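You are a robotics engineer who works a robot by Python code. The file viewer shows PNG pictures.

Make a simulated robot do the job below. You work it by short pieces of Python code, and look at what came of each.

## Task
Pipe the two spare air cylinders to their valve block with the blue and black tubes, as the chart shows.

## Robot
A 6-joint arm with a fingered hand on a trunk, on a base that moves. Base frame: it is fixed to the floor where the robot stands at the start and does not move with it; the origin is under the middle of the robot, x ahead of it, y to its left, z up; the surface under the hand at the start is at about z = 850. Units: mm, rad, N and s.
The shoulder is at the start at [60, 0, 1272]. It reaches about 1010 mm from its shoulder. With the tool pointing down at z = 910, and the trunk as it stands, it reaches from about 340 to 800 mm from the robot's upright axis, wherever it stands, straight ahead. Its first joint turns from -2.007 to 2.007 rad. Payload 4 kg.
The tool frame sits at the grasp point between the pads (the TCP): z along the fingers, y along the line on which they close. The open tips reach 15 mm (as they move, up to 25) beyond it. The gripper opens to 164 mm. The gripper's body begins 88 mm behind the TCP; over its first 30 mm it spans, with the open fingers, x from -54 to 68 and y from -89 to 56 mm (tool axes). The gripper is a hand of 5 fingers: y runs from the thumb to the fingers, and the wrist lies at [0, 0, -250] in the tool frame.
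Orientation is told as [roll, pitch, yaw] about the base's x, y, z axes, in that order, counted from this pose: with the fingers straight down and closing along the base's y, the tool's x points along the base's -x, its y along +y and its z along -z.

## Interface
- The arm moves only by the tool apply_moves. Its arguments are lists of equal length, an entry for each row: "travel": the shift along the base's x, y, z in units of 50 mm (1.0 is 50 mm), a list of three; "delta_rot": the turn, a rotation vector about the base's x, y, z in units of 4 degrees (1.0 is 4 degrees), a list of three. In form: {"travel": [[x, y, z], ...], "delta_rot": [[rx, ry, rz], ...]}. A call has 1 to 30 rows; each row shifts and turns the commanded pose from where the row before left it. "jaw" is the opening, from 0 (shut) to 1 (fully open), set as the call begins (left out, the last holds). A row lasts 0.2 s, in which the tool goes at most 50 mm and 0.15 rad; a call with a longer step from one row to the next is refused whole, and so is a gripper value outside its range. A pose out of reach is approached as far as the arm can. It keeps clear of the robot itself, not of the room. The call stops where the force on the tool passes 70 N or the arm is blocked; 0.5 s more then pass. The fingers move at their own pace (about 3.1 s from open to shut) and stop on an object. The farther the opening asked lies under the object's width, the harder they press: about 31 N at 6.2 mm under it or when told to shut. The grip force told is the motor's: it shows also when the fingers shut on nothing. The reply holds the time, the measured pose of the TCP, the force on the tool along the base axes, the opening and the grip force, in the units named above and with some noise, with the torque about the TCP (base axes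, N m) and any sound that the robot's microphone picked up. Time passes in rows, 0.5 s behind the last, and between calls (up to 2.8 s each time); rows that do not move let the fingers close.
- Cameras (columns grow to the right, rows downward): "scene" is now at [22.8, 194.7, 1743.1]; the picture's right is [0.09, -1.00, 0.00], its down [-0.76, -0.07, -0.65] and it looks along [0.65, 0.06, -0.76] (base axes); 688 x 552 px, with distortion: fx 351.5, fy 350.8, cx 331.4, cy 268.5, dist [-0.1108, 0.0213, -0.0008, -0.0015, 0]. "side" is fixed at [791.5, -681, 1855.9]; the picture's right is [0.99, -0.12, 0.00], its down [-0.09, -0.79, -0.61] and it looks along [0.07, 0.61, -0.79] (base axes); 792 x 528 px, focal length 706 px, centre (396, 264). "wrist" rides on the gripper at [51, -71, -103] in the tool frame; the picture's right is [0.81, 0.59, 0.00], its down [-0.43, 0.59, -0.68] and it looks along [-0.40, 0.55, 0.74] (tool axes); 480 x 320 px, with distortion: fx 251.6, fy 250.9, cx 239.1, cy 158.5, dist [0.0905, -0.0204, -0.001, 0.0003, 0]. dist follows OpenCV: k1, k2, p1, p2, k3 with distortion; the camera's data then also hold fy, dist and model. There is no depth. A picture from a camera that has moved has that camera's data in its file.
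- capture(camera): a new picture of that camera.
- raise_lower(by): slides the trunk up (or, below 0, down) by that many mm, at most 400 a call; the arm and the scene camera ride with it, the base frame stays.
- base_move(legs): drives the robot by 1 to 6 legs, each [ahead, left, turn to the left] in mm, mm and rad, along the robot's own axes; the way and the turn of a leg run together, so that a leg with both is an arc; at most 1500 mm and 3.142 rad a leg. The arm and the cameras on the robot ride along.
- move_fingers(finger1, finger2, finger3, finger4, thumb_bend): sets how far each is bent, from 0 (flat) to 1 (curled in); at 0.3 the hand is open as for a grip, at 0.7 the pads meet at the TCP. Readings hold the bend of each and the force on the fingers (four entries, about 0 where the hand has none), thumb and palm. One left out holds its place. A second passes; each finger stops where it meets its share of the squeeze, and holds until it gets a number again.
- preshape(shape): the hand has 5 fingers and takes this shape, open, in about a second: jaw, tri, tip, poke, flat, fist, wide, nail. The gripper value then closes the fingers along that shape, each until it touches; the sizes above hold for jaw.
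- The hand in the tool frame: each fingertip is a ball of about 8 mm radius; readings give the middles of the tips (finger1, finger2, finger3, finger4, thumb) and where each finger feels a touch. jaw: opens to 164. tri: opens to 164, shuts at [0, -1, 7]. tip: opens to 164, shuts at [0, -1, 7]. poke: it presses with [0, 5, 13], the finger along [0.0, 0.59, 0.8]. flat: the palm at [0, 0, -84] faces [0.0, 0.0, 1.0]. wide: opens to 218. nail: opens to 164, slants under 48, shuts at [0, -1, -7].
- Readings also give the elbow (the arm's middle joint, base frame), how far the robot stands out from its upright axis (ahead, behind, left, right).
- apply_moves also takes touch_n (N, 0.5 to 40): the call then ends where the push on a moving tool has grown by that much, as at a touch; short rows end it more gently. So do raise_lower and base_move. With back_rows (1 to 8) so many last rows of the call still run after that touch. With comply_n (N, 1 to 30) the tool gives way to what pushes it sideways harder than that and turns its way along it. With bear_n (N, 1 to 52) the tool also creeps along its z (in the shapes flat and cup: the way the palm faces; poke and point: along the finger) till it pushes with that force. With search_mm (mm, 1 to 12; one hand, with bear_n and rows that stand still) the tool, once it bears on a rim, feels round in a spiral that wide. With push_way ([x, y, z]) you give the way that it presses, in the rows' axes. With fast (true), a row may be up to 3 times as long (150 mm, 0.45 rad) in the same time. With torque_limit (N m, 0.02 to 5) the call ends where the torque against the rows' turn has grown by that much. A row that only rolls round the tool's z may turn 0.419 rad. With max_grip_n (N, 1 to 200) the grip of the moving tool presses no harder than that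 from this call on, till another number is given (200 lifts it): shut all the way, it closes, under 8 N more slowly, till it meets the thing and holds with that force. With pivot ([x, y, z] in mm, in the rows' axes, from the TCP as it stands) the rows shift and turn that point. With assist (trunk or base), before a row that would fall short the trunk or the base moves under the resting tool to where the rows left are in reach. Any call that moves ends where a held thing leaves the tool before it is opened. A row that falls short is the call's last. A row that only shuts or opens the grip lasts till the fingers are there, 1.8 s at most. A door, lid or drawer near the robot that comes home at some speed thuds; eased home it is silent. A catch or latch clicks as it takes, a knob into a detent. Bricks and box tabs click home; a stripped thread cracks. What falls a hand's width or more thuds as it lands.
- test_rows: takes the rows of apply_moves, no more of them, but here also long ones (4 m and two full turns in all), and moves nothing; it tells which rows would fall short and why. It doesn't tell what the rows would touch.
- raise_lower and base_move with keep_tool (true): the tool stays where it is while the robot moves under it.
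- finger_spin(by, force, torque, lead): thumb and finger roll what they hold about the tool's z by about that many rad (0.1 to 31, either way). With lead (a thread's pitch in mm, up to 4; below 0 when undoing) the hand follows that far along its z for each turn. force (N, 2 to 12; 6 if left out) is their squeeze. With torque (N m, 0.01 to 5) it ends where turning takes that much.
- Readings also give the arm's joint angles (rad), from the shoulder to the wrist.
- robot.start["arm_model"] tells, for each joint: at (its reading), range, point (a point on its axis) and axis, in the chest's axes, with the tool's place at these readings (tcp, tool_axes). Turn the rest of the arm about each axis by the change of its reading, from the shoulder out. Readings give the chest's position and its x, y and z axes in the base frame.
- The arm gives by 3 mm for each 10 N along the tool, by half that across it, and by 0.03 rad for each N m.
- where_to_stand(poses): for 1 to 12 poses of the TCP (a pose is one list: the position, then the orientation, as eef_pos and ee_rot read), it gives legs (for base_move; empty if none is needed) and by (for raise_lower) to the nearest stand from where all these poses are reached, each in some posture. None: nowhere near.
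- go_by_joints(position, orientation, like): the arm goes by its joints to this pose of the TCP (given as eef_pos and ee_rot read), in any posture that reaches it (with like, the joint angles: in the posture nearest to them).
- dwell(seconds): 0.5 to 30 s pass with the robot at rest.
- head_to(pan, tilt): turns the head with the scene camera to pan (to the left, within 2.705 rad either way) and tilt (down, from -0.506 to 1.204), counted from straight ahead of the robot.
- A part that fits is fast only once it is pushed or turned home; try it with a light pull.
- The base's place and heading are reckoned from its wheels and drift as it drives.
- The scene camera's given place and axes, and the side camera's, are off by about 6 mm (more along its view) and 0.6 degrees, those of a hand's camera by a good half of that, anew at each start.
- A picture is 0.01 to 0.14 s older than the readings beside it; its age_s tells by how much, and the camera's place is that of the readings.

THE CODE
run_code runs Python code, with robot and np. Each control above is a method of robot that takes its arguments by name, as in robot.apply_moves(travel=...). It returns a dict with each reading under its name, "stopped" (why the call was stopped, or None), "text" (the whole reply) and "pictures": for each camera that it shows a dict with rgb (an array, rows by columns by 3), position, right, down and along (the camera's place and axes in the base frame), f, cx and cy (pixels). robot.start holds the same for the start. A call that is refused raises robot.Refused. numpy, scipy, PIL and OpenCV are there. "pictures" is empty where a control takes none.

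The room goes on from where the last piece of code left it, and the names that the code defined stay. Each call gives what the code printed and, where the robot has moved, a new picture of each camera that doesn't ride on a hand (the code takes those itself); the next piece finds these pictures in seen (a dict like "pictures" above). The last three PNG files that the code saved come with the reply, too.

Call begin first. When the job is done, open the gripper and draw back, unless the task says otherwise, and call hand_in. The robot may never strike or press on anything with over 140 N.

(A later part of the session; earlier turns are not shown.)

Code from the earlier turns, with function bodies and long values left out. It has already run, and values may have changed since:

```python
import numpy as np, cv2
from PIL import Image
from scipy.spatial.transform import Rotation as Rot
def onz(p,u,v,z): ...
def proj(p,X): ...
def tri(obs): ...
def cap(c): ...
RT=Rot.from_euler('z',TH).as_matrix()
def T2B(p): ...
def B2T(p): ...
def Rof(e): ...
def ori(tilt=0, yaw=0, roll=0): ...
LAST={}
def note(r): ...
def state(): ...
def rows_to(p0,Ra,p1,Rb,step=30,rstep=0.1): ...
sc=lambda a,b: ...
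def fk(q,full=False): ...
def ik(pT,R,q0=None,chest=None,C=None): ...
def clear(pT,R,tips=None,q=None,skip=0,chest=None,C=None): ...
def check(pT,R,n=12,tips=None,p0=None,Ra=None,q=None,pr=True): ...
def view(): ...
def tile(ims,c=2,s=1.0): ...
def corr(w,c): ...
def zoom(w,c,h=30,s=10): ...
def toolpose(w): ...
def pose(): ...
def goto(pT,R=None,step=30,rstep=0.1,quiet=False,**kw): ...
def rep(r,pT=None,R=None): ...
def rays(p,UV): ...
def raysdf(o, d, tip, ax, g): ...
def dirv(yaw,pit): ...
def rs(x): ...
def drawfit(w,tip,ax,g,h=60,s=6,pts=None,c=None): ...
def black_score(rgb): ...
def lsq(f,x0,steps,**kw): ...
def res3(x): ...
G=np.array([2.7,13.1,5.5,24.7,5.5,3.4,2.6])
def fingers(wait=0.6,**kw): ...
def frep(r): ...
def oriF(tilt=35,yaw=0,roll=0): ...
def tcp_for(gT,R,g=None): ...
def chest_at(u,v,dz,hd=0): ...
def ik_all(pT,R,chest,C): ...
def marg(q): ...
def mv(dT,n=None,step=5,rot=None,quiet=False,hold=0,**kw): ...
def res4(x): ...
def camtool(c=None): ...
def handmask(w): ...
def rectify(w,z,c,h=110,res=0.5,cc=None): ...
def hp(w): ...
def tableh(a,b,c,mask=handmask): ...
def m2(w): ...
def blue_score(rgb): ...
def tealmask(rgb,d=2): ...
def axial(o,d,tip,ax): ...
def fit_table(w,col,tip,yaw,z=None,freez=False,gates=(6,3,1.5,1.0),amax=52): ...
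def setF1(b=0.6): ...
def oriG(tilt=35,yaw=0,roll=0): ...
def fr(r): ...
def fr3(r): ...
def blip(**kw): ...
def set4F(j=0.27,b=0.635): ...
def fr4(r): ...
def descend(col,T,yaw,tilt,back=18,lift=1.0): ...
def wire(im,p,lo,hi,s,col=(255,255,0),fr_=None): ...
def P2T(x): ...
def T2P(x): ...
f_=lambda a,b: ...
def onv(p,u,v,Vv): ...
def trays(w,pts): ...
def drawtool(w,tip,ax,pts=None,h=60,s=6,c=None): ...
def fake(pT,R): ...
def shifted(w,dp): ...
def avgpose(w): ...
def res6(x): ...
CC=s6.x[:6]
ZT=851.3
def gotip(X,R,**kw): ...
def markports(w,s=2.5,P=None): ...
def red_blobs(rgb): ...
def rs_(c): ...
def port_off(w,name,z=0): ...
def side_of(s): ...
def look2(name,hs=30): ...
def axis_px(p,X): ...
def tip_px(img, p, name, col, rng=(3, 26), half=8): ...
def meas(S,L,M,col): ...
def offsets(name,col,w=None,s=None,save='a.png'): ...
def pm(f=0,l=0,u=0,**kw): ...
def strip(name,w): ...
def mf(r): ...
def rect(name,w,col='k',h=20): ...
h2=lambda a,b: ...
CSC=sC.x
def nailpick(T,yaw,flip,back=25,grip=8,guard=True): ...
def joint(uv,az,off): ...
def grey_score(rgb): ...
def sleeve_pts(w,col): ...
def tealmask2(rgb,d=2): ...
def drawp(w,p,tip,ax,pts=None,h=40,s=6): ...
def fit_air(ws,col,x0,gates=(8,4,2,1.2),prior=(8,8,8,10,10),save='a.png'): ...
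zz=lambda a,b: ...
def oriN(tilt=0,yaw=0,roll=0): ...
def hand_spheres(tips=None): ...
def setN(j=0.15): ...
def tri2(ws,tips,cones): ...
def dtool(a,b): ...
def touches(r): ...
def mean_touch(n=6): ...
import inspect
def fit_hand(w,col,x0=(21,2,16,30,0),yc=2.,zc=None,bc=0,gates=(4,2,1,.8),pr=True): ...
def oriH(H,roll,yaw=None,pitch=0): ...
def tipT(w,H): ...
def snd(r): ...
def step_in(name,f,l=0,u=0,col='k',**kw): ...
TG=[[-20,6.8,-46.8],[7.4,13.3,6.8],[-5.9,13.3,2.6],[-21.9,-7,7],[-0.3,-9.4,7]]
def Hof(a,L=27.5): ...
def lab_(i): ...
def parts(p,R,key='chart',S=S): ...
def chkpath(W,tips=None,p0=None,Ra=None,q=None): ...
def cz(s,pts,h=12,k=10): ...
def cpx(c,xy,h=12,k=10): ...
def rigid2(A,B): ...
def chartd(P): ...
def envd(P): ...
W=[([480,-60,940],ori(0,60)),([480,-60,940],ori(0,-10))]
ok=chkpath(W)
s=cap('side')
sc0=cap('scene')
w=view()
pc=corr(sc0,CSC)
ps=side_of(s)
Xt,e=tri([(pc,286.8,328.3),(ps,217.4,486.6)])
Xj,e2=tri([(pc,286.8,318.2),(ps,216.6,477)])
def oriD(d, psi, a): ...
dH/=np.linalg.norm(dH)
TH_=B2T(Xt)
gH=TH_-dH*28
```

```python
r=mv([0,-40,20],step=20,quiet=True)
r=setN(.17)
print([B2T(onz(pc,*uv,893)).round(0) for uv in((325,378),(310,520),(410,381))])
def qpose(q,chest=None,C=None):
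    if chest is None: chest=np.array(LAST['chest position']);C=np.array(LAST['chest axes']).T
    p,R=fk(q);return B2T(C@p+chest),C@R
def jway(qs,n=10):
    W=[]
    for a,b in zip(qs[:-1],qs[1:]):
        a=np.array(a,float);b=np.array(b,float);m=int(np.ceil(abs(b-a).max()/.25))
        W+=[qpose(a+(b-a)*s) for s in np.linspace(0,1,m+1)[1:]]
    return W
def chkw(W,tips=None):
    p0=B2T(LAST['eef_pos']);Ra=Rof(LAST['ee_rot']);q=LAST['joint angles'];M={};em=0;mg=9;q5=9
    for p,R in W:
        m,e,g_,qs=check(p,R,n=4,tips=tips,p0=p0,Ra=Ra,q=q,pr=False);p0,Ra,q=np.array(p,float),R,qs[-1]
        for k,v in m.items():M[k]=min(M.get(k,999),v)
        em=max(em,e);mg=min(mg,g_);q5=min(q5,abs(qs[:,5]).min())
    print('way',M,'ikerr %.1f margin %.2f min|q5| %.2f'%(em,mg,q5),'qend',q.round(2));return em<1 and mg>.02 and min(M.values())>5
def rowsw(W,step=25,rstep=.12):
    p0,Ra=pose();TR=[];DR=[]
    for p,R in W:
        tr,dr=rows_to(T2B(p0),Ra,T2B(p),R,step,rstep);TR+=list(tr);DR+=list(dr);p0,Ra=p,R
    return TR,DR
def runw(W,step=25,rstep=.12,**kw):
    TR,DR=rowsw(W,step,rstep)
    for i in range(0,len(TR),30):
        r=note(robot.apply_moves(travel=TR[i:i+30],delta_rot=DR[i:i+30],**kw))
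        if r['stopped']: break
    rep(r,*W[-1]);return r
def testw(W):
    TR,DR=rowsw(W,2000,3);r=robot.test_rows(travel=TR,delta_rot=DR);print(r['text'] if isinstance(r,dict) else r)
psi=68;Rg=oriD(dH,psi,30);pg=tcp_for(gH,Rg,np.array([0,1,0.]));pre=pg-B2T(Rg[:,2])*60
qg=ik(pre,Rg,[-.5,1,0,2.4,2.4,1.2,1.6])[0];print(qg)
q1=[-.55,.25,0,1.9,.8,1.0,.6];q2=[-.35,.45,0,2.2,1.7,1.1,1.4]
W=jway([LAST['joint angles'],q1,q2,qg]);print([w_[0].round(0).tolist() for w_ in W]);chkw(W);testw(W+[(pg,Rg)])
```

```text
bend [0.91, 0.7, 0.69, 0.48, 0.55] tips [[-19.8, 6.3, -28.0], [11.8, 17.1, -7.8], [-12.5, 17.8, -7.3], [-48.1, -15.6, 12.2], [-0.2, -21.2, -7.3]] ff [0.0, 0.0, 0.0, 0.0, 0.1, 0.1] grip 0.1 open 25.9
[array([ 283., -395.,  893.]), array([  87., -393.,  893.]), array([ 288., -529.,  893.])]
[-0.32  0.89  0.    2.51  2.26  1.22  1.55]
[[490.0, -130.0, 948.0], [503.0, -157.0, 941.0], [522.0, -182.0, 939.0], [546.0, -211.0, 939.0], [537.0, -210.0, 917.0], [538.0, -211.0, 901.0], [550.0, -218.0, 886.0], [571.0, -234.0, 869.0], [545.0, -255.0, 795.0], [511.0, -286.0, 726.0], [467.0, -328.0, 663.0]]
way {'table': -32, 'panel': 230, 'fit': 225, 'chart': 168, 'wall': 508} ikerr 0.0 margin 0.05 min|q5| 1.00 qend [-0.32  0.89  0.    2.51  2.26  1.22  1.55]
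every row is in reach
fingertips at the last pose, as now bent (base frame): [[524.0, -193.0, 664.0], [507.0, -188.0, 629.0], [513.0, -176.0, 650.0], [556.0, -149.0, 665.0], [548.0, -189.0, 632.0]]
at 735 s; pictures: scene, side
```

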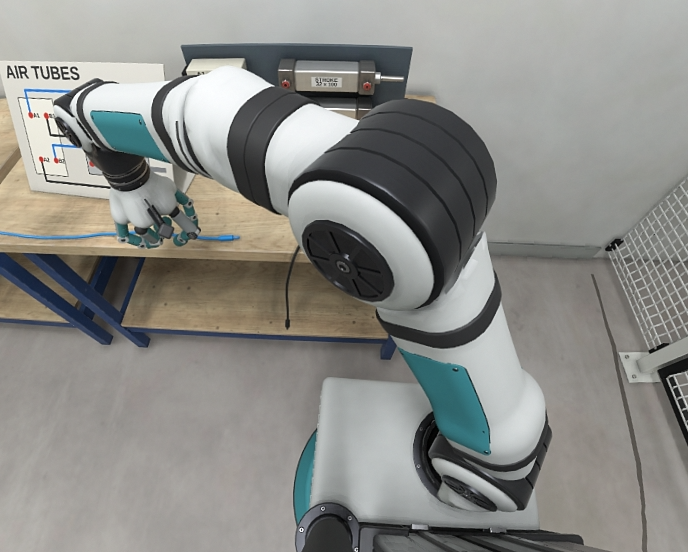

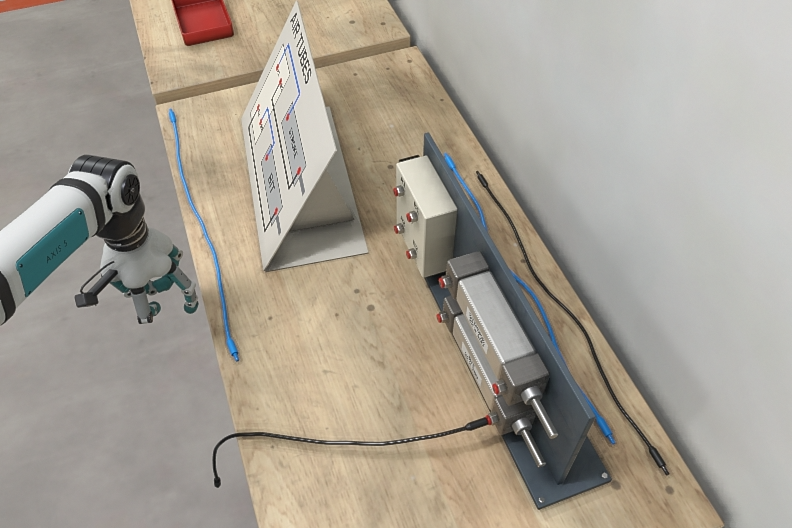

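```python
r=blip(max_grip_n=24);r=note(robot.dwell(seconds=3));frep(r)
r=note(robot.base_move(legs=[[-150,0,0]]));rep(r);print(B2T(r['chest position']));frep(r)
pre=pg-B2T(Rg[:,2])*70
qg=ik(pre,Rg,[-.5,1,0,2.4,2.4,1.2,1.6])[0];print(qg)
hi=np.array([440,-370,900.]);qh=ik(hi,Rg,qg)[0];print(qh)
W=jway([LAST['joint angles'],[-.6,.3,0,1.7,1.0,1.0,.5],qh])+[(np.array([430,-365,780.]),Rg),(pre,Rg)];print([w_[0].round(0).tolist() for w_ in W]);chkw(W);testw(W+[(pg,Rg)])
```

```text
bend [1.0, 0.7, 0.69, 0.62, 0.55] tips [[-19.5, 6.8, -45.8], [11.8, 17.1, -7.8], [-12.5, 17.8, -7.3], [-23.5, -8.1, 6.6], [-0.2, -21.2, -7.3]] ff [0.0, 0.0, 0.0, 0.0, 0.1, 0.0] grip 0.0 open 37.1
at [333.8 -98.7 961.4] F [-0.3 -0.3  0.1] q [-1.04  0.46  0.    1.41  0.    1.28 -0.36] 
[ -19.47 -609.48  992.2 ]
bend [1.0, 0.7, 0.69, 0.62, 0.55] tips [[-19.5, 6.8, -45.8], [11.8, 17.1, -7.8], [-12.5, 17.8, -7.3], [-23.5, -8.1, 6.6], [-0.2, -21.2, -7.3]] ff [0.0, 0.0, 0.0, 0.0, 0.0, 0.1] grip 0.2 open 37.1
[-0.18  0.87  0.    2.18  1.99  1.03  1.86]
[-0.09  0.13  0.    2.42  1.57  0.95  2.46]
[[340.0, -106.0, 963.0], [358.0, -107.0, 976.0], [389.0, -111.0, 998.0], [435.0, -125.0, 1025.0], [444.0, -156.0, 1008.0], [450.0, -187.0, 991.0], [454.0, -218.0, 975.0], [456.0, -249.0, 960.0], [456.0, -280.0, 945.0], [453.0, -311.0, 930.0], [448.0, -341.0, 915.0], [440.0, -370.0, 900.0], [430.0, -365.0, 780.0], [465.0, -337.0, 668.0]]
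way {'table': 59, 'panel': 352, 'fit': 345, 'chart': 252, 'wall': 630} ikerr 0.0 margin 0.13 min|q5| 0.95 qend [-0.18  0.87  0.    2.18  1.99  1.03  1.86]
every row is in reach
fingertips at the last pose, as now bent (base frame): [[523.0, -208.0, 674.0], [508.0, -188.0, 630.0], [514.0, -176.0, 651.0], [542.0, -164.0, 649.0], [549.0, -189.0, 633.0]]
at 740 s; pictures: scene, side
```

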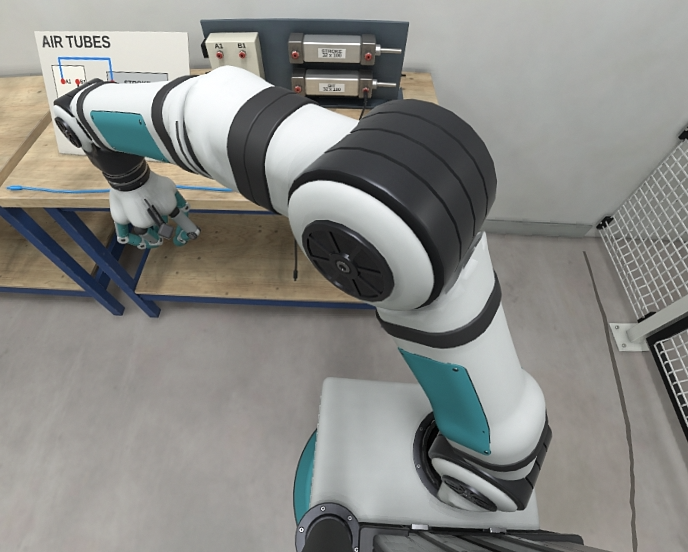

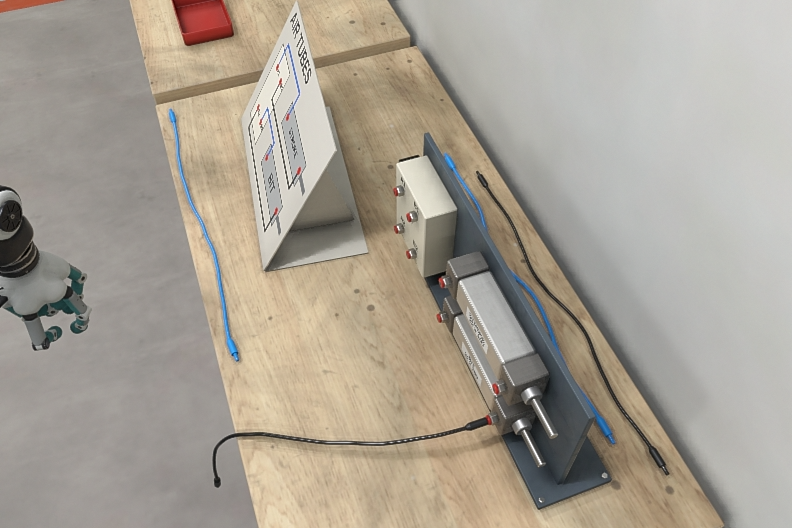

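```python
r=runw(W,step=25,rstep=.12);r=state();wa=view()
Image.fromarray(markports(wa,2,{'t':TH_,'j':B2T(Xj)})).save('a.png')
```

```text
at [ 465.1 -338.   669.7] F [-0.3  0.7 -0.4] err [ 0.5 -1.2  1.7] rot 0.07deg q [-0.17  0.87  0.    2.19  1.98  1.03  1.86]
at 756 s; pictures: scene, side, a.png
```

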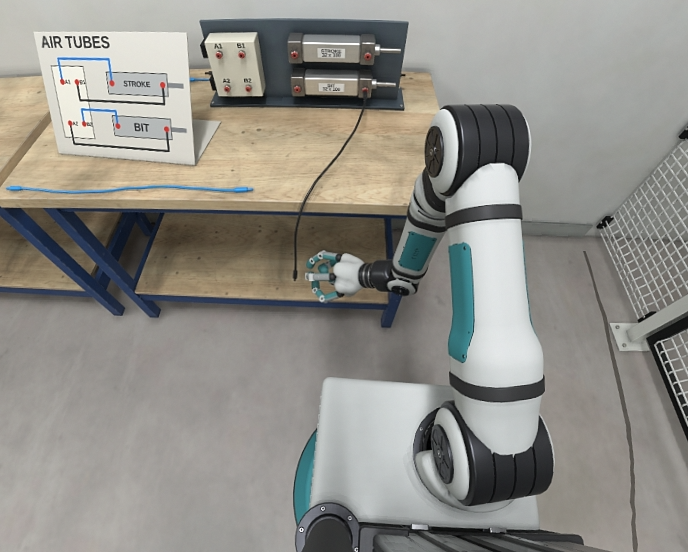

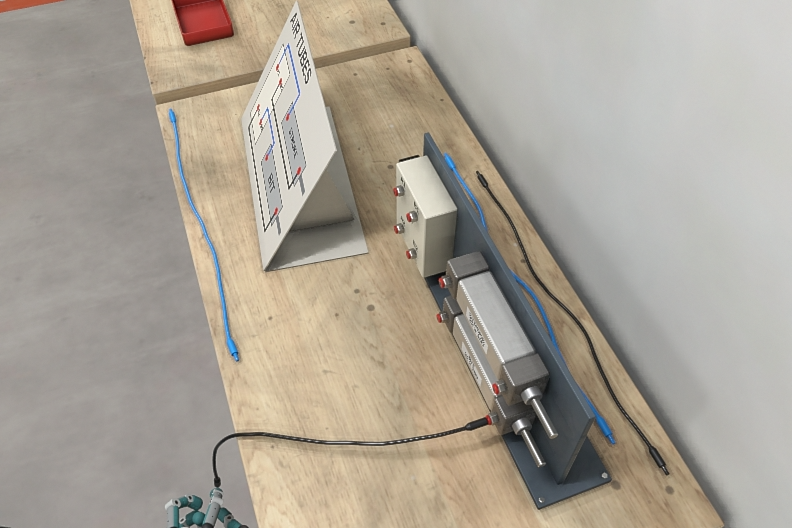

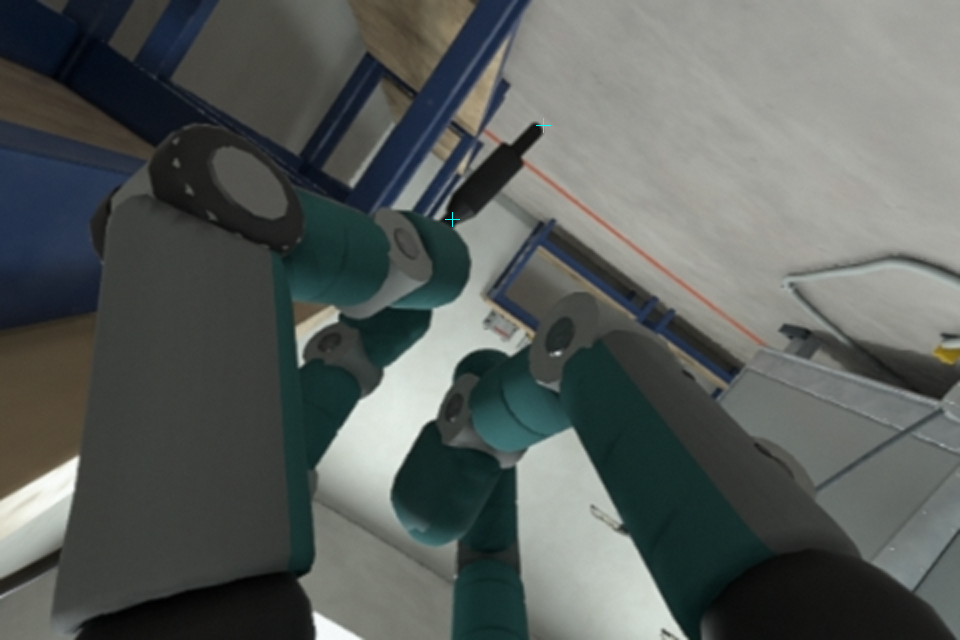

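```python
def orbit(d,g,psi,a=30,back=70):
    R=oriD(d,psi,a);return tcp_for(g,R,np.array([0,1,0.]))-B2T(R[:,2])*back,R
W=[orbit(dH,gH,p_,30,60) for p_ in(55,40)];chkw(W)
p,R=orbit(dH,gH,40,30,60);W=[(p+B2T(R[:,1])*75+B2T(R[:,0])*10+B2T(R[:,2])*10,R)];print(W[0][0]);ok=chkw(W)
if ok:
    r=runw(W);r=state();wb=view();Image.fromarray(markports(wb,2,{'t':TH_,'j':B2T(Xj)})).save('a.png')
```

```text
way {'table': 96, 'panel': 443, 'fit': 452, 'chart': 373, 'wall': 674} ikerr 0.0 margin 0.01 min|q5| 1.02 qend [-0.51  0.79  0.    2.39  2.85  1.02  1.75]
[ 399.98 -254.41  665.45]
way {'table': 108, 'panel': 459, 'fit': 463, 'chart': 356, 'wall': 692} ikerr 0.0 margin -0.24 min|q5| 1.03 qend [-0.76  0.8   0.    2.39  3.1   1.03  1.76]
at 756 s; pictures: none, as the robot has not moved
```

```python
HM=handmask(wa) if False else None
def cam_at(p,R):
    c=camtool();c=dict(c);c['position']=T2B(p)+R@c['position']
    for k in('right','down','along'): c[k]=R@c[k]
    return c
best=[]
c0=cam_at(pre,Rg)['position']-T2B(gH);c0/=np.linalg.norm(c0)
for psi in(50,60,75,90):
  for a in(30,45):
    for dy in(60,90,120):
      for dx in(-60,-30,0):
        for bk in(60,100):
            p,R=orbit(dH,gH,psi,a,bk);p=p+B2T(R[:,1])*dy+B2T(R[:,0])*dx;c=cam_at(p,R)
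            uv=proj(c,np.array([Xt,Xj]))
            if not(uv[:,1].min()>8 and uv[:,0].max()<460 and uv[:,0].min()>15 and ((uv[:,1]<55)|((uv[:,0]>240)&(uv[:,1]<140))).all()): continue
            q,e=ik(p,R)
            if marg(q)<.1: continue
            c1=c['position']-T2B(gH);n=np.linalg.norm(c1);best.append((np.degrees(np.arccos(c0@c1/n)),n,psi,a,dy,dx,bk,uv.round(0).tolist()))
best.sort(reverse=True)
for b in best[:8]: print(b)
```

```text
at 756 s; pictures: none, as the robot has not moved
```

```python
p,R=orbit(dH,gH,68,30,55);W=[(p-B2T(R[:,1])*60-B2T(R[:,0])*25,R)];print(W[0][0]);ok=chkw(W)
if ok:
    r=runw(W,step=15);r=state();wb=view();Image.fromarray(markports(wb,2,{'t':TH_,'j':B2T(Xj)})).save('a.png')
```

```text
[ 531.19 -336.39  671.68]
way {'table': 23, 'panel': 376, 'fit': 385, 'chart': 352, 'wall': 602} ikerr 0.0 margin 0.40 min|q5| 0.98 qend [-0.15  0.91  0.    1.99  1.87  0.98  2.03]
at [ 530.9 -334.6  670.2] F [-0.1  0.2 -0.1] err [-0.2  1.8 -1.5] rot 0.08deg q [-0.15  0.92  0.    2.    1.87  0.98  2.02] 
at 758 s; pictures: scene, side, a.png
```

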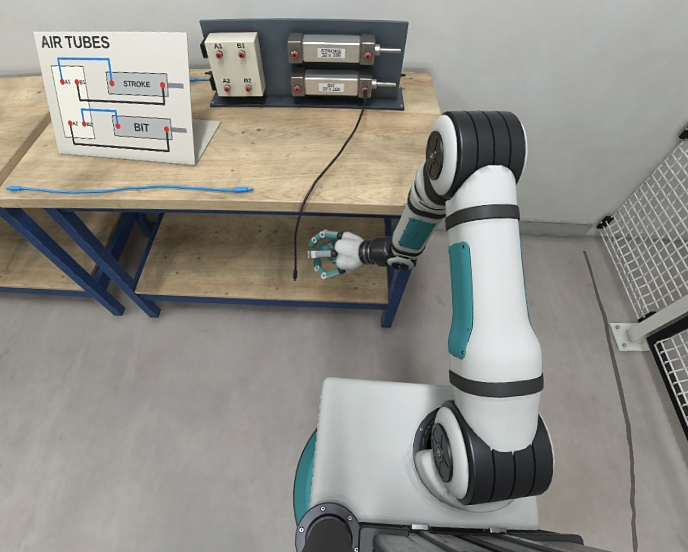

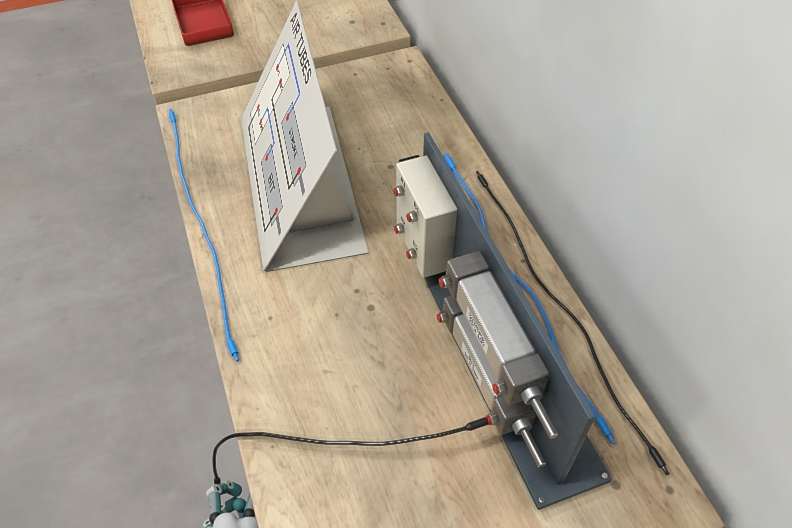

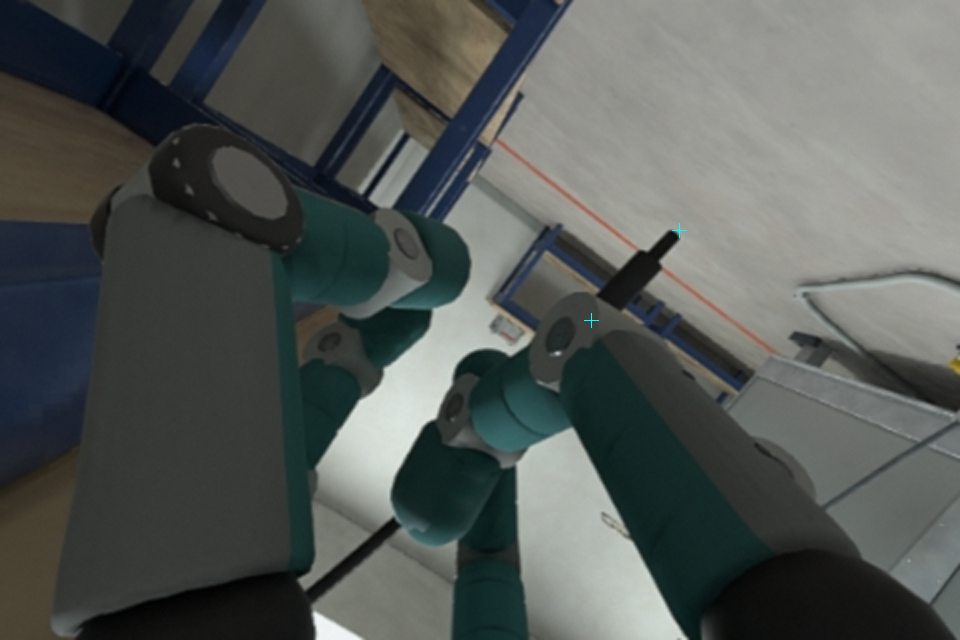

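```python
def basis(d):
    e1=np.cross(d,[1.,0,0] if abs(d[0])<.7 else [0,1.,0]);e1/=np.linalg.norm(e1);return e1,np.cross(d,e1)
def fit_air2(ws,col,T0,d0,gates=(5,3,1.5,1.0),prior=(6,6,6,10,10),save='a.png',amax=43):
    ps=[corr(w,CC) for w in ws];P=[sleeve_pts(w,col) for w in ws];OD=[rays(p,q) for p,q in zip(ps,P)];n=len(ws)
    d0=np.array(d0,float)/np.linalg.norm(d0);e1,e2=basis(d0)
    def dv(y): v=d0+np.radians(y[3])*e1+np.radians(y[4])*e2;return v/np.linalg.norm(v)
    x0=np.r_[T0,0,0];x=np.r_[x0,np.zeros(3*n)]
    for g in gates:
        ks=[]
        for i,(o,d) in enumerate(OD):
            o=o+x[5+3*i:8+3*i];ax=dv(x);a,rr=axial(o,d,x[:3],ax);k=np.where((a>-g-4)&(a<amax)&(rr<7+g))[0][::2];ks.append(k[abs(raysdf(o,d[k],x[:3],ax,G))<g] if len(k) else k)
        f=lambda y:np.concatenate([raysdf(o+y[5+3*i:8+3*i],d[k],y[:3],dv(y),G)/.4 for i,((o,d),k) in enumerate(zip(OD,ks)) if len(k)]+[y[5:]/.45,(y[:5]-x0)/prior])
        s=lsq(f,x,[.1,.1,.1,.3,.3]+[.1]*3*n,loss='soft_l1',f_scale=2);x=s.x
    print('air: tip',x[:3].round(1),'dir',dv(x).round(3),'n',[len(k) for k in ks],'shift',x[5:].round(1))
    if save: tile([drawp(w,shifted(p,T2B(x[5+3*i:8+3*i])),x[:3],dv(x),q[k]) for i,(w,p,q,k) in enumerate(zip(ws,ps,P,ks))],min(n,3)).save(save)
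    return x[:3],dv(x)
X1,e=tri([(corr(wa,CC),*h2(537,127)),(corr(wb,CC),*h2(674,235))]);print(B2T(X1),e)
Ts,ds=fit_air2([wa,wb],'g',B2T(X1),dH,gates=(3,1.5,1))
```

```text
[ 478.25 -278.58  609.6 ] [0.25, 0.25]
air: tip [ 478.8 -280.9  610.5] dir [-0.16  0.12 -0.98] n [77, 53] shift [ 0.7  0.2  0.1 -0.7 -0.2 -0.1]
at 758 s; pictures: a.png
```

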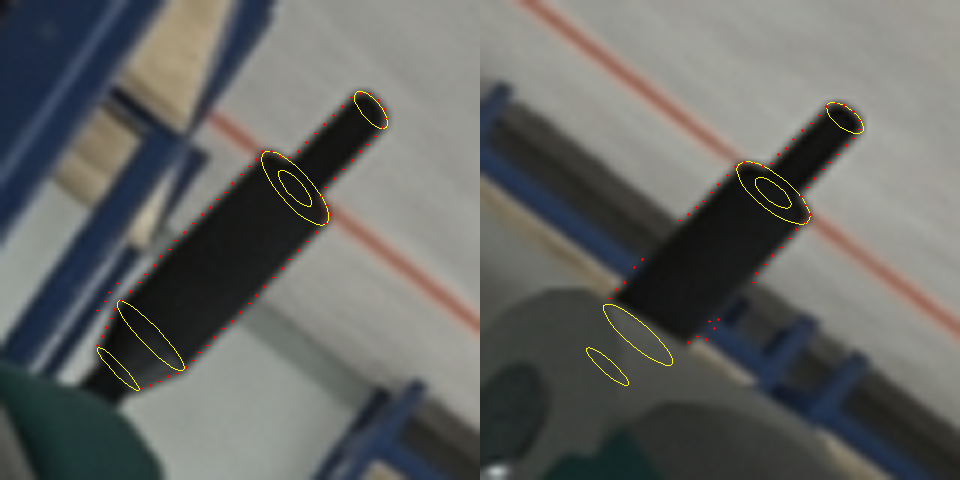

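```python
Ts=np.array([478.6,-280.2,610.2]);RZ5=Rot.from_euler('z',5,degrees=True).as_matrix()
Rg=oriD(ds,68,27)@RZ5;print('dir in tool',(Rg.T@T2B(ds)).round(2))
NG3=np.array([0,0.5,-5.5]);pg=tcp_for(Ts-ds*28,Rg,NG3);zt=B2T(Rg[:,2])
r=runw([(pg-zt*55,Rg),(pg-zt*32,Rg)],step=12);r=state();wc=view()
Ts2,ds2=fit_air2([wa,wb,wc],'g',Ts,ds,gates=(3,1.5,1),save='b.png')
Image.fromarray(markports(wc,2,{'t':Ts,'j':Ts-ds*43})).save('a.png')
```

```text
dir in tool [ 0.89 -0.08  0.45]
at [ 477.3 -306.8  647.4] F [-0.1  0.8  0.2] err [ 0.8  0.2 -0.6] rot 0.29deg q [-0.22  1.    0.    2.08  2.06  1.13  1.93] 
air: tip [ 478.4 -280.4  610.1] dir [-0.16  0.11 -0.98] n [75, 55, 76] shift [ 0.3  0.2 -0.  -0.9 -0.2 -0.3  0.4  0.1  0.3]
at 761 s; pictures: scene, side, b.png, a.png
```

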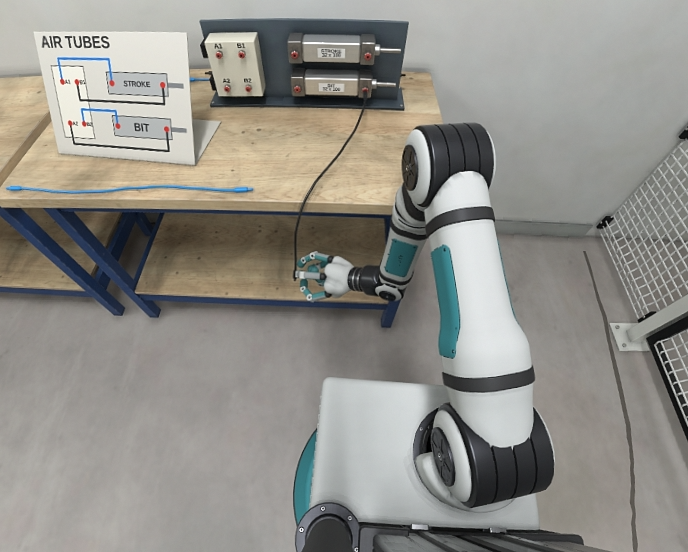

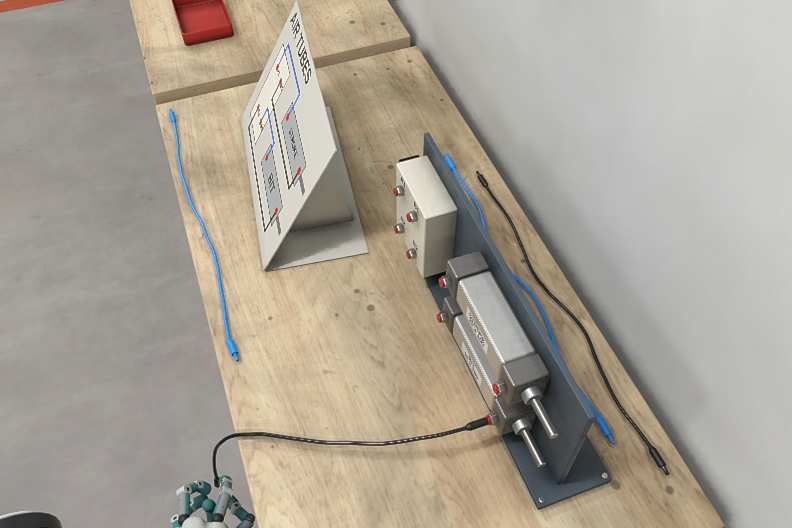

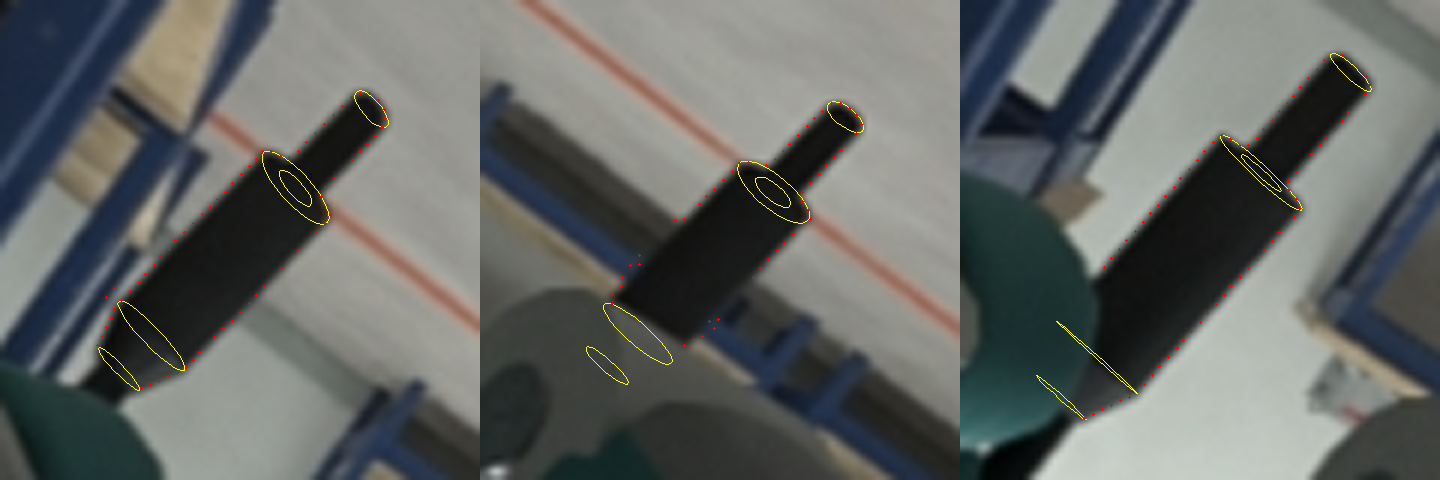

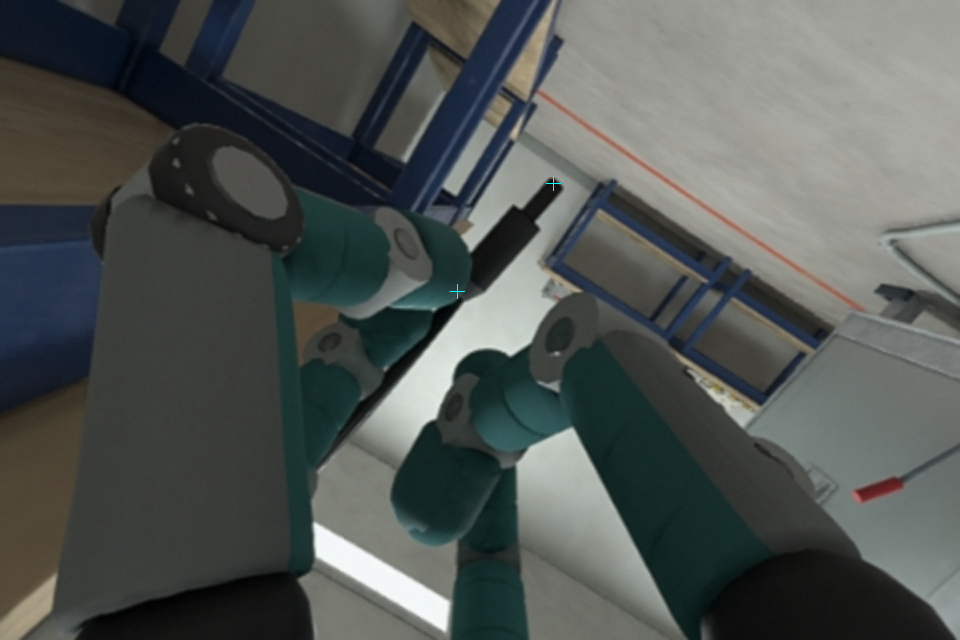

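```python
yt=B2T(Rg[:,1])
r=runw([(pg-zt*25-yt*2,Rg),(pg-zt*8-yt*2,Rg),(pg,Rg)],step=3);r=state();w=view()
def Hnow(w,T,d):
    p,R=toolpose(w);t=R.T@(T2B(T)-p);dd=R.T@T2B(d);return np.r_[t,np.degrees(np.arctan2(dd[2],dd[0])),np.degrees(np.arcsin(dd[1]))]
h0=Hnow(w,Ts,ds);print(h0.round(1))
Image.fromarray(np.hstack([drawtool(w,h0[:3],dtool(*h0[3:]),c=(255,150)),zoom(w,(255,150),60,6)])).save('a.png');fr3(r)
```

```text
at [ 487.1 -279.5  635.9] F [-0.3  0.7 -0.5] err [ 2.1 -0.5  0.6] rot 0.20deg q [-0.28  1.04  0.    2.02  2.12  1.12  1.95] 
[26.  -0.   7.4 27.3 -4.5]
open 37.1 grip 0.1 tips [[11.8, 17.1, -7.8], [-12.5, 17.8, -7.3], [-0.2, -21.2, -7.3]] ff [0.1, 0.0, 0.0, 0.0, 0.0, 0.0] F [ 0.6 -0.7 -0.3] []
at 765 s; pictures: scene, side, a.png
```

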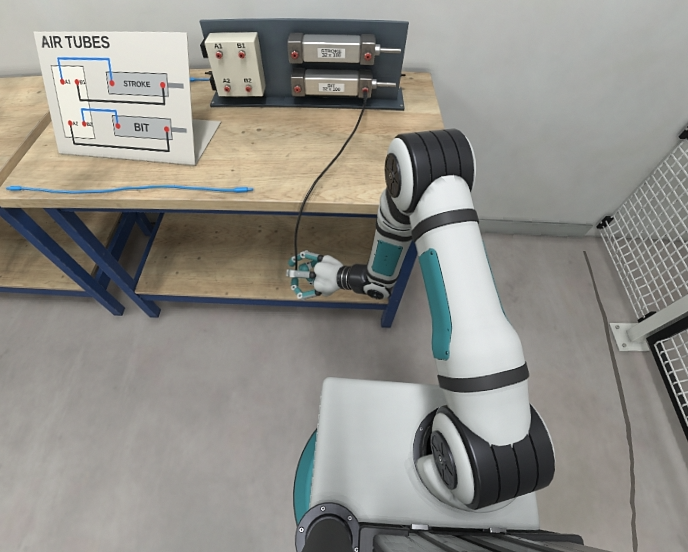

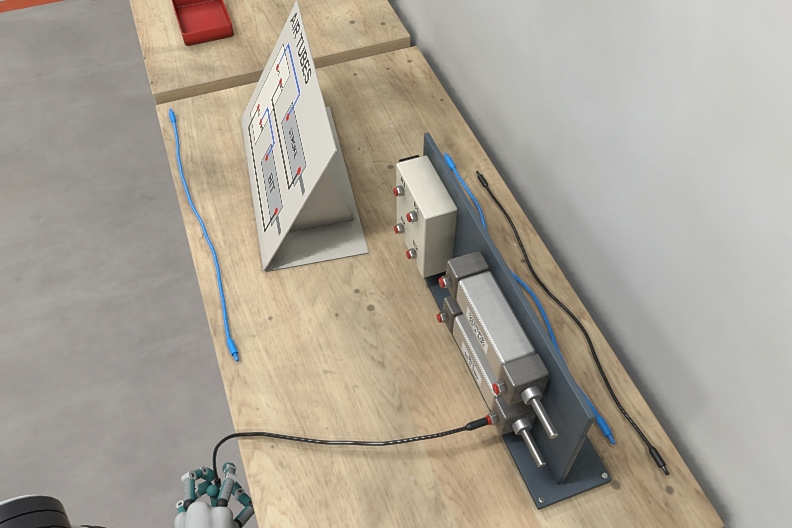

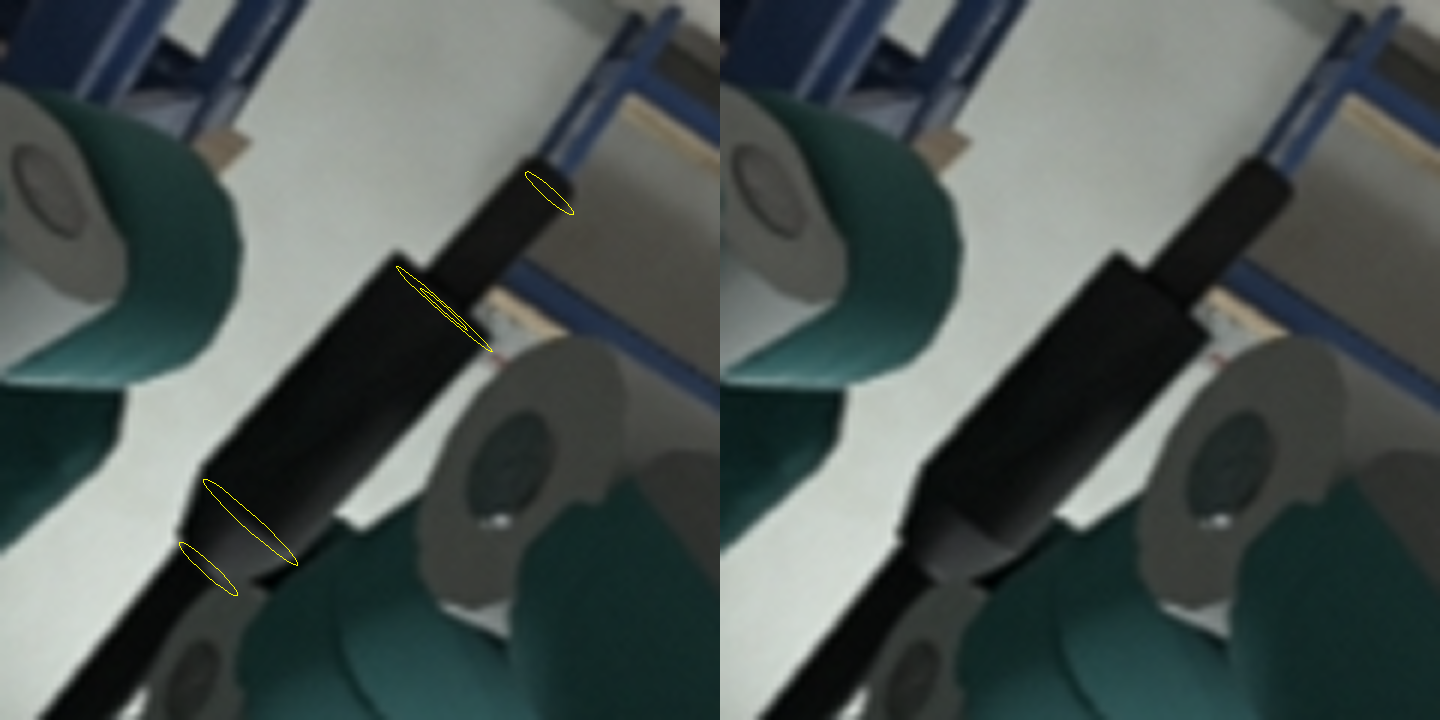

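```python
r=mv(ds*1.5-yt*0.8,quiet=True,hold=1)
r=fingers(finger2=.78,finger3=.83,thumb_bend=.78,wait=2.0);fr3(r)
r=note(robot.dwell(seconds=2));fr3(r)
w=view();H1,im=fit_hand(w,'g',x0=(21,2,20,38,0),gates=(6,3,1.5,.8))
Image.fromarray(np.hstack([im,zoom(w,(255,150),60,6)])).save('a.png');print(mean_touch(4))
```

```text
open 38.3 grip 2.0 tips [[5.2, 7.9, 3.0], [-16.0, 11.5, 4.6], [0.3, -2.3, 3.7]] ff [0.0, 0.0, 4.5, 0.0, 0.0, 0.0] F [ 0.5 -0.8  1. ] ['touch: [-, -, [-12.8, 7.5, 5.3], -, -]']
open 38.3 grip 2.1 tips [[5.2, 7.9, 3.0], [-16.0, 11.5, 4.6], [0.3, -2.3, 3.7]] ff [0.0, 0.0, 4.5, 0.0, 0.1, 0.0] F [-0.3  0.2  0.8] ['touch: [-, -, [-12.7, 7.6, 4.7], -, -]']
in hand: tip [27.3  0.9 18.3] a 21.9 b -2.2 axis at x=0 [0.  2.  7.3] len 29.4 n 79 rms 0.45
[None, None, array([-12.98,   7.08,   4.88]), None, None]
at 773 s; pictures: scene, side, a.png
```

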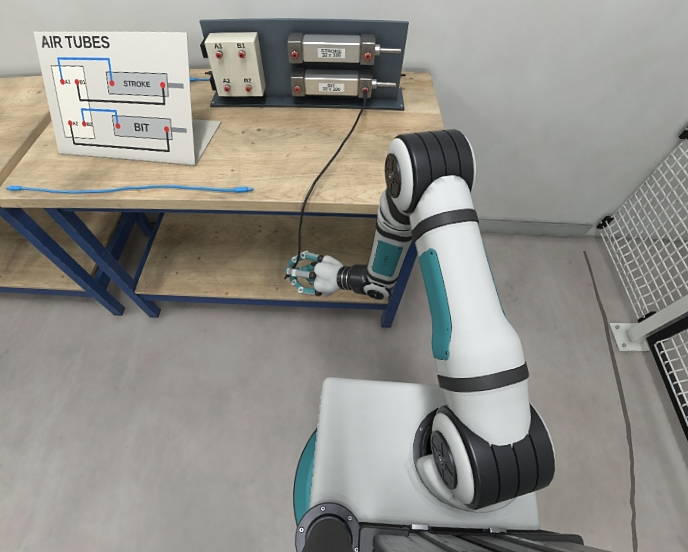

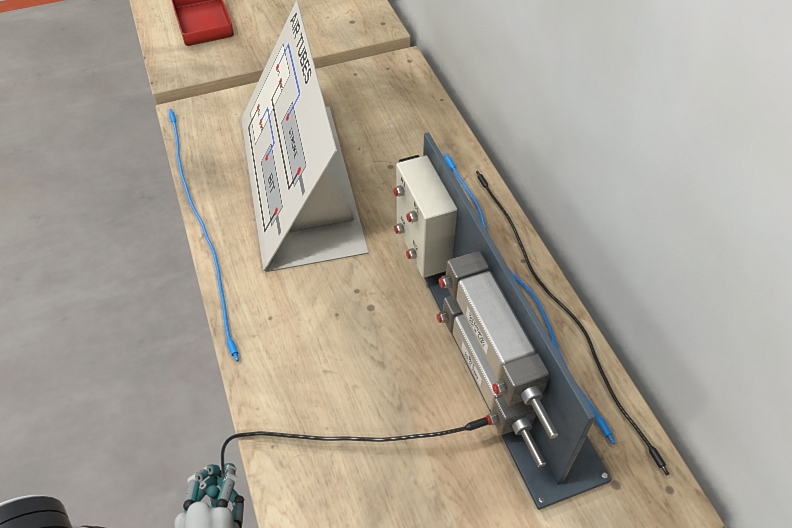

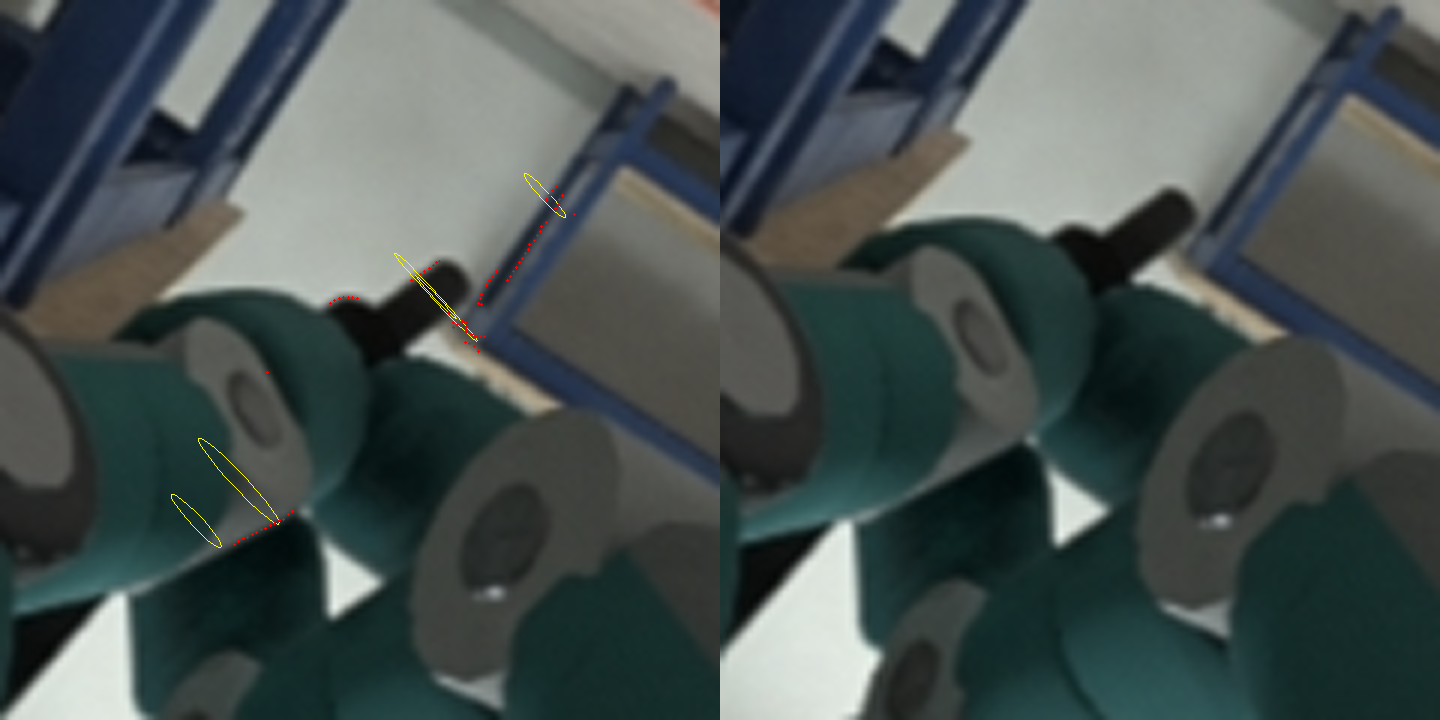

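```python
r=fingers(finger2=.6,finger3=.6,thumb_bend=.6,wait=1.0);fr3(r)
r=mv(-zt*42,step=4,touch_n=3);r=note(robot.dwell(seconds=3))
r=fingers(finger2=.655,finger3=.655,thumb_bend=.645,wait=1.5);frep(r)
wc=view();Image.fromarray(markports(wc,2,{'t':Ts,'j':Ts-ds*43})).save('a.png')
```

```text
open 51.9 grip 0.0 tips [[17.2, 23.3, 5.4], [-16.9, 23.7, 6.1], [0.5, -27.9, 7.2]] ff [0.0, 0.0, 0.0, 0.0, 0.0, 0.0] F [-1.  0.  0.] []
at [ 475.9 -316.1  651.1] F [ 0.1  1.  -0.6] q [-0.2   0.99  0.    2.1   2.04  1.14  1.92] 
bend [1.0, 0.65, 0.65, 0.62, 0.64] tips [[-19.5, 6.8, -45.8], [11.3, 15.5, 6.4], [-11.1, 15.0, 6.6], [-23.1, -6.9, 5.3], [0.2, -20.5, 6.8]] ff [0.0, 0.0, 0.0, 0.1, 0.1, 0.1] grip 0.1 open 48.2
at 784 s; pictures: scene, side, a.png
```

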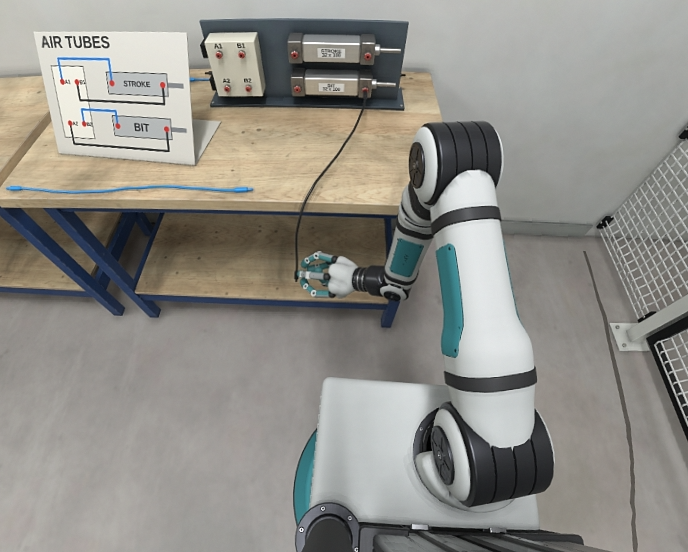

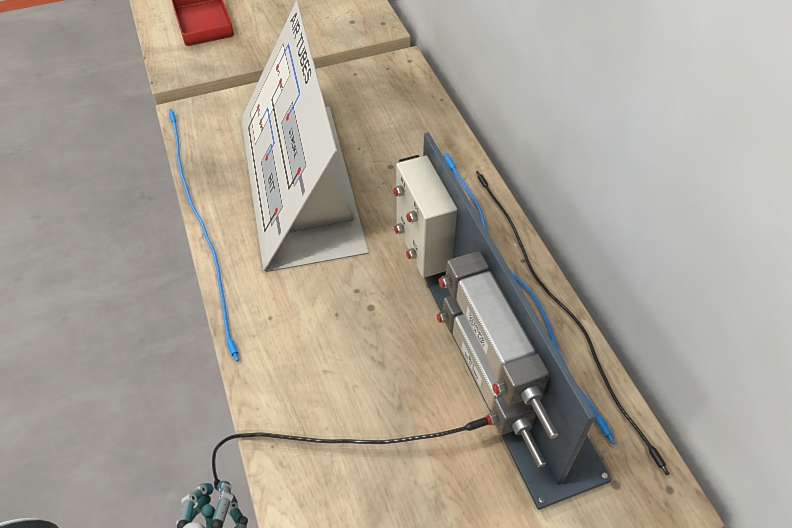

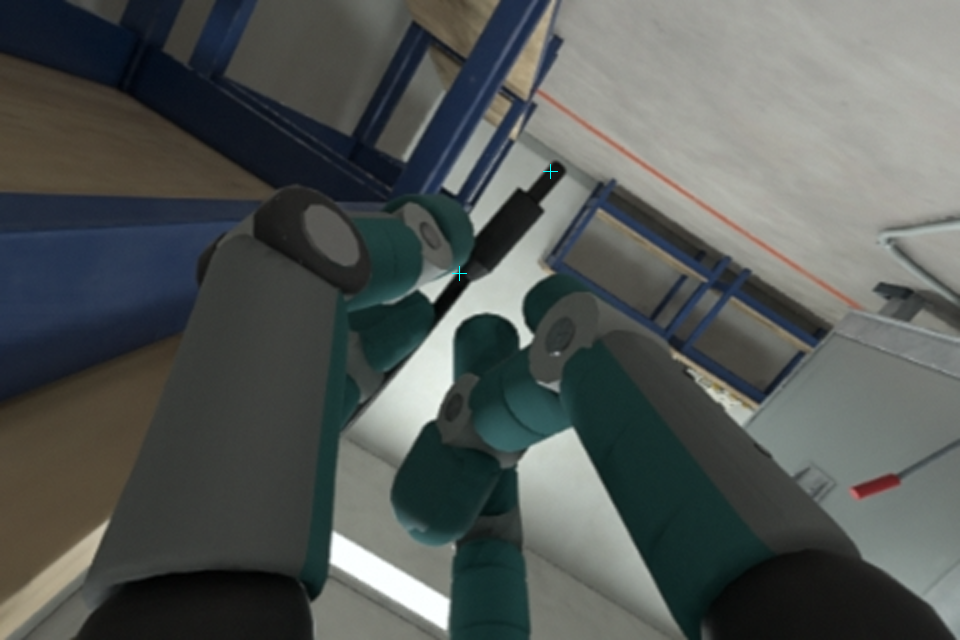

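```python
r=fingers(finger4=.55,wait=.5)
p,R=orbit(ds,Ts-ds*28,68,30,55);W=[(p-B2T(R[:,1])*50-B2T(R[:,0])*20,R)];ok=chkw(W)
r=runw(W,step=15);r=state();wb=view()
r=runw([(pg-zt*62+yt*12,Rg)],step=15);r=state();wa=view()
Ts2,ds2=fit_air2([wc,wb,wa],'g',Ts,ds,gates=(5,3,1.5,1),save='b.png');frep(r)
```

```text
way {'table': 37, 'panel': 383, 'fit': 392, 'chart': 355, 'wall': 619} ikerr 0.0 margin 0.31 min|q5| 1.04 qend [-0.13  0.94  0.    2.01  1.88  1.04  2.  ]
at [ 521.  -345.6  669.8] F [-0.   0.9  0.3] err [-1.3 -3.1  0.2] rot 0.45deg q [-0.12  0.94  0.    2.02  1.89  1.05  1.99] 
at [ 459.  -326.5  662.3] F [-0.3  0.2  0. ] err [ 1.1  2.1 -1. ] rot 0.42deg q [-0.18  0.95  0.    2.17  2.04  1.15  1.89] 
air: tip [ 478.3 -292.3  610.3] dir [-0.18  0.19 -0.96] n [76, 65, 98] shift [ 0.2 -0.6  1.2 -2.1 -0.4  0.2  0.9 38.5 -4. ]
bend [1.0, 0.65, 0.65, 0.55, 0.64] tips [[-19.5, 6.8, -45.8], [11.3, 15.5, 6.4], [-11.1, 15.0, 6.6], [-35.6, -12.6, 7.1], [0.2, -20.5, 6.8]] ff [0.0, 0.0, 0.0, 0.0, 0.1, 0.1] grip 0.0 open 48.1
at 791 s; pictures: scene, side, b.png
```

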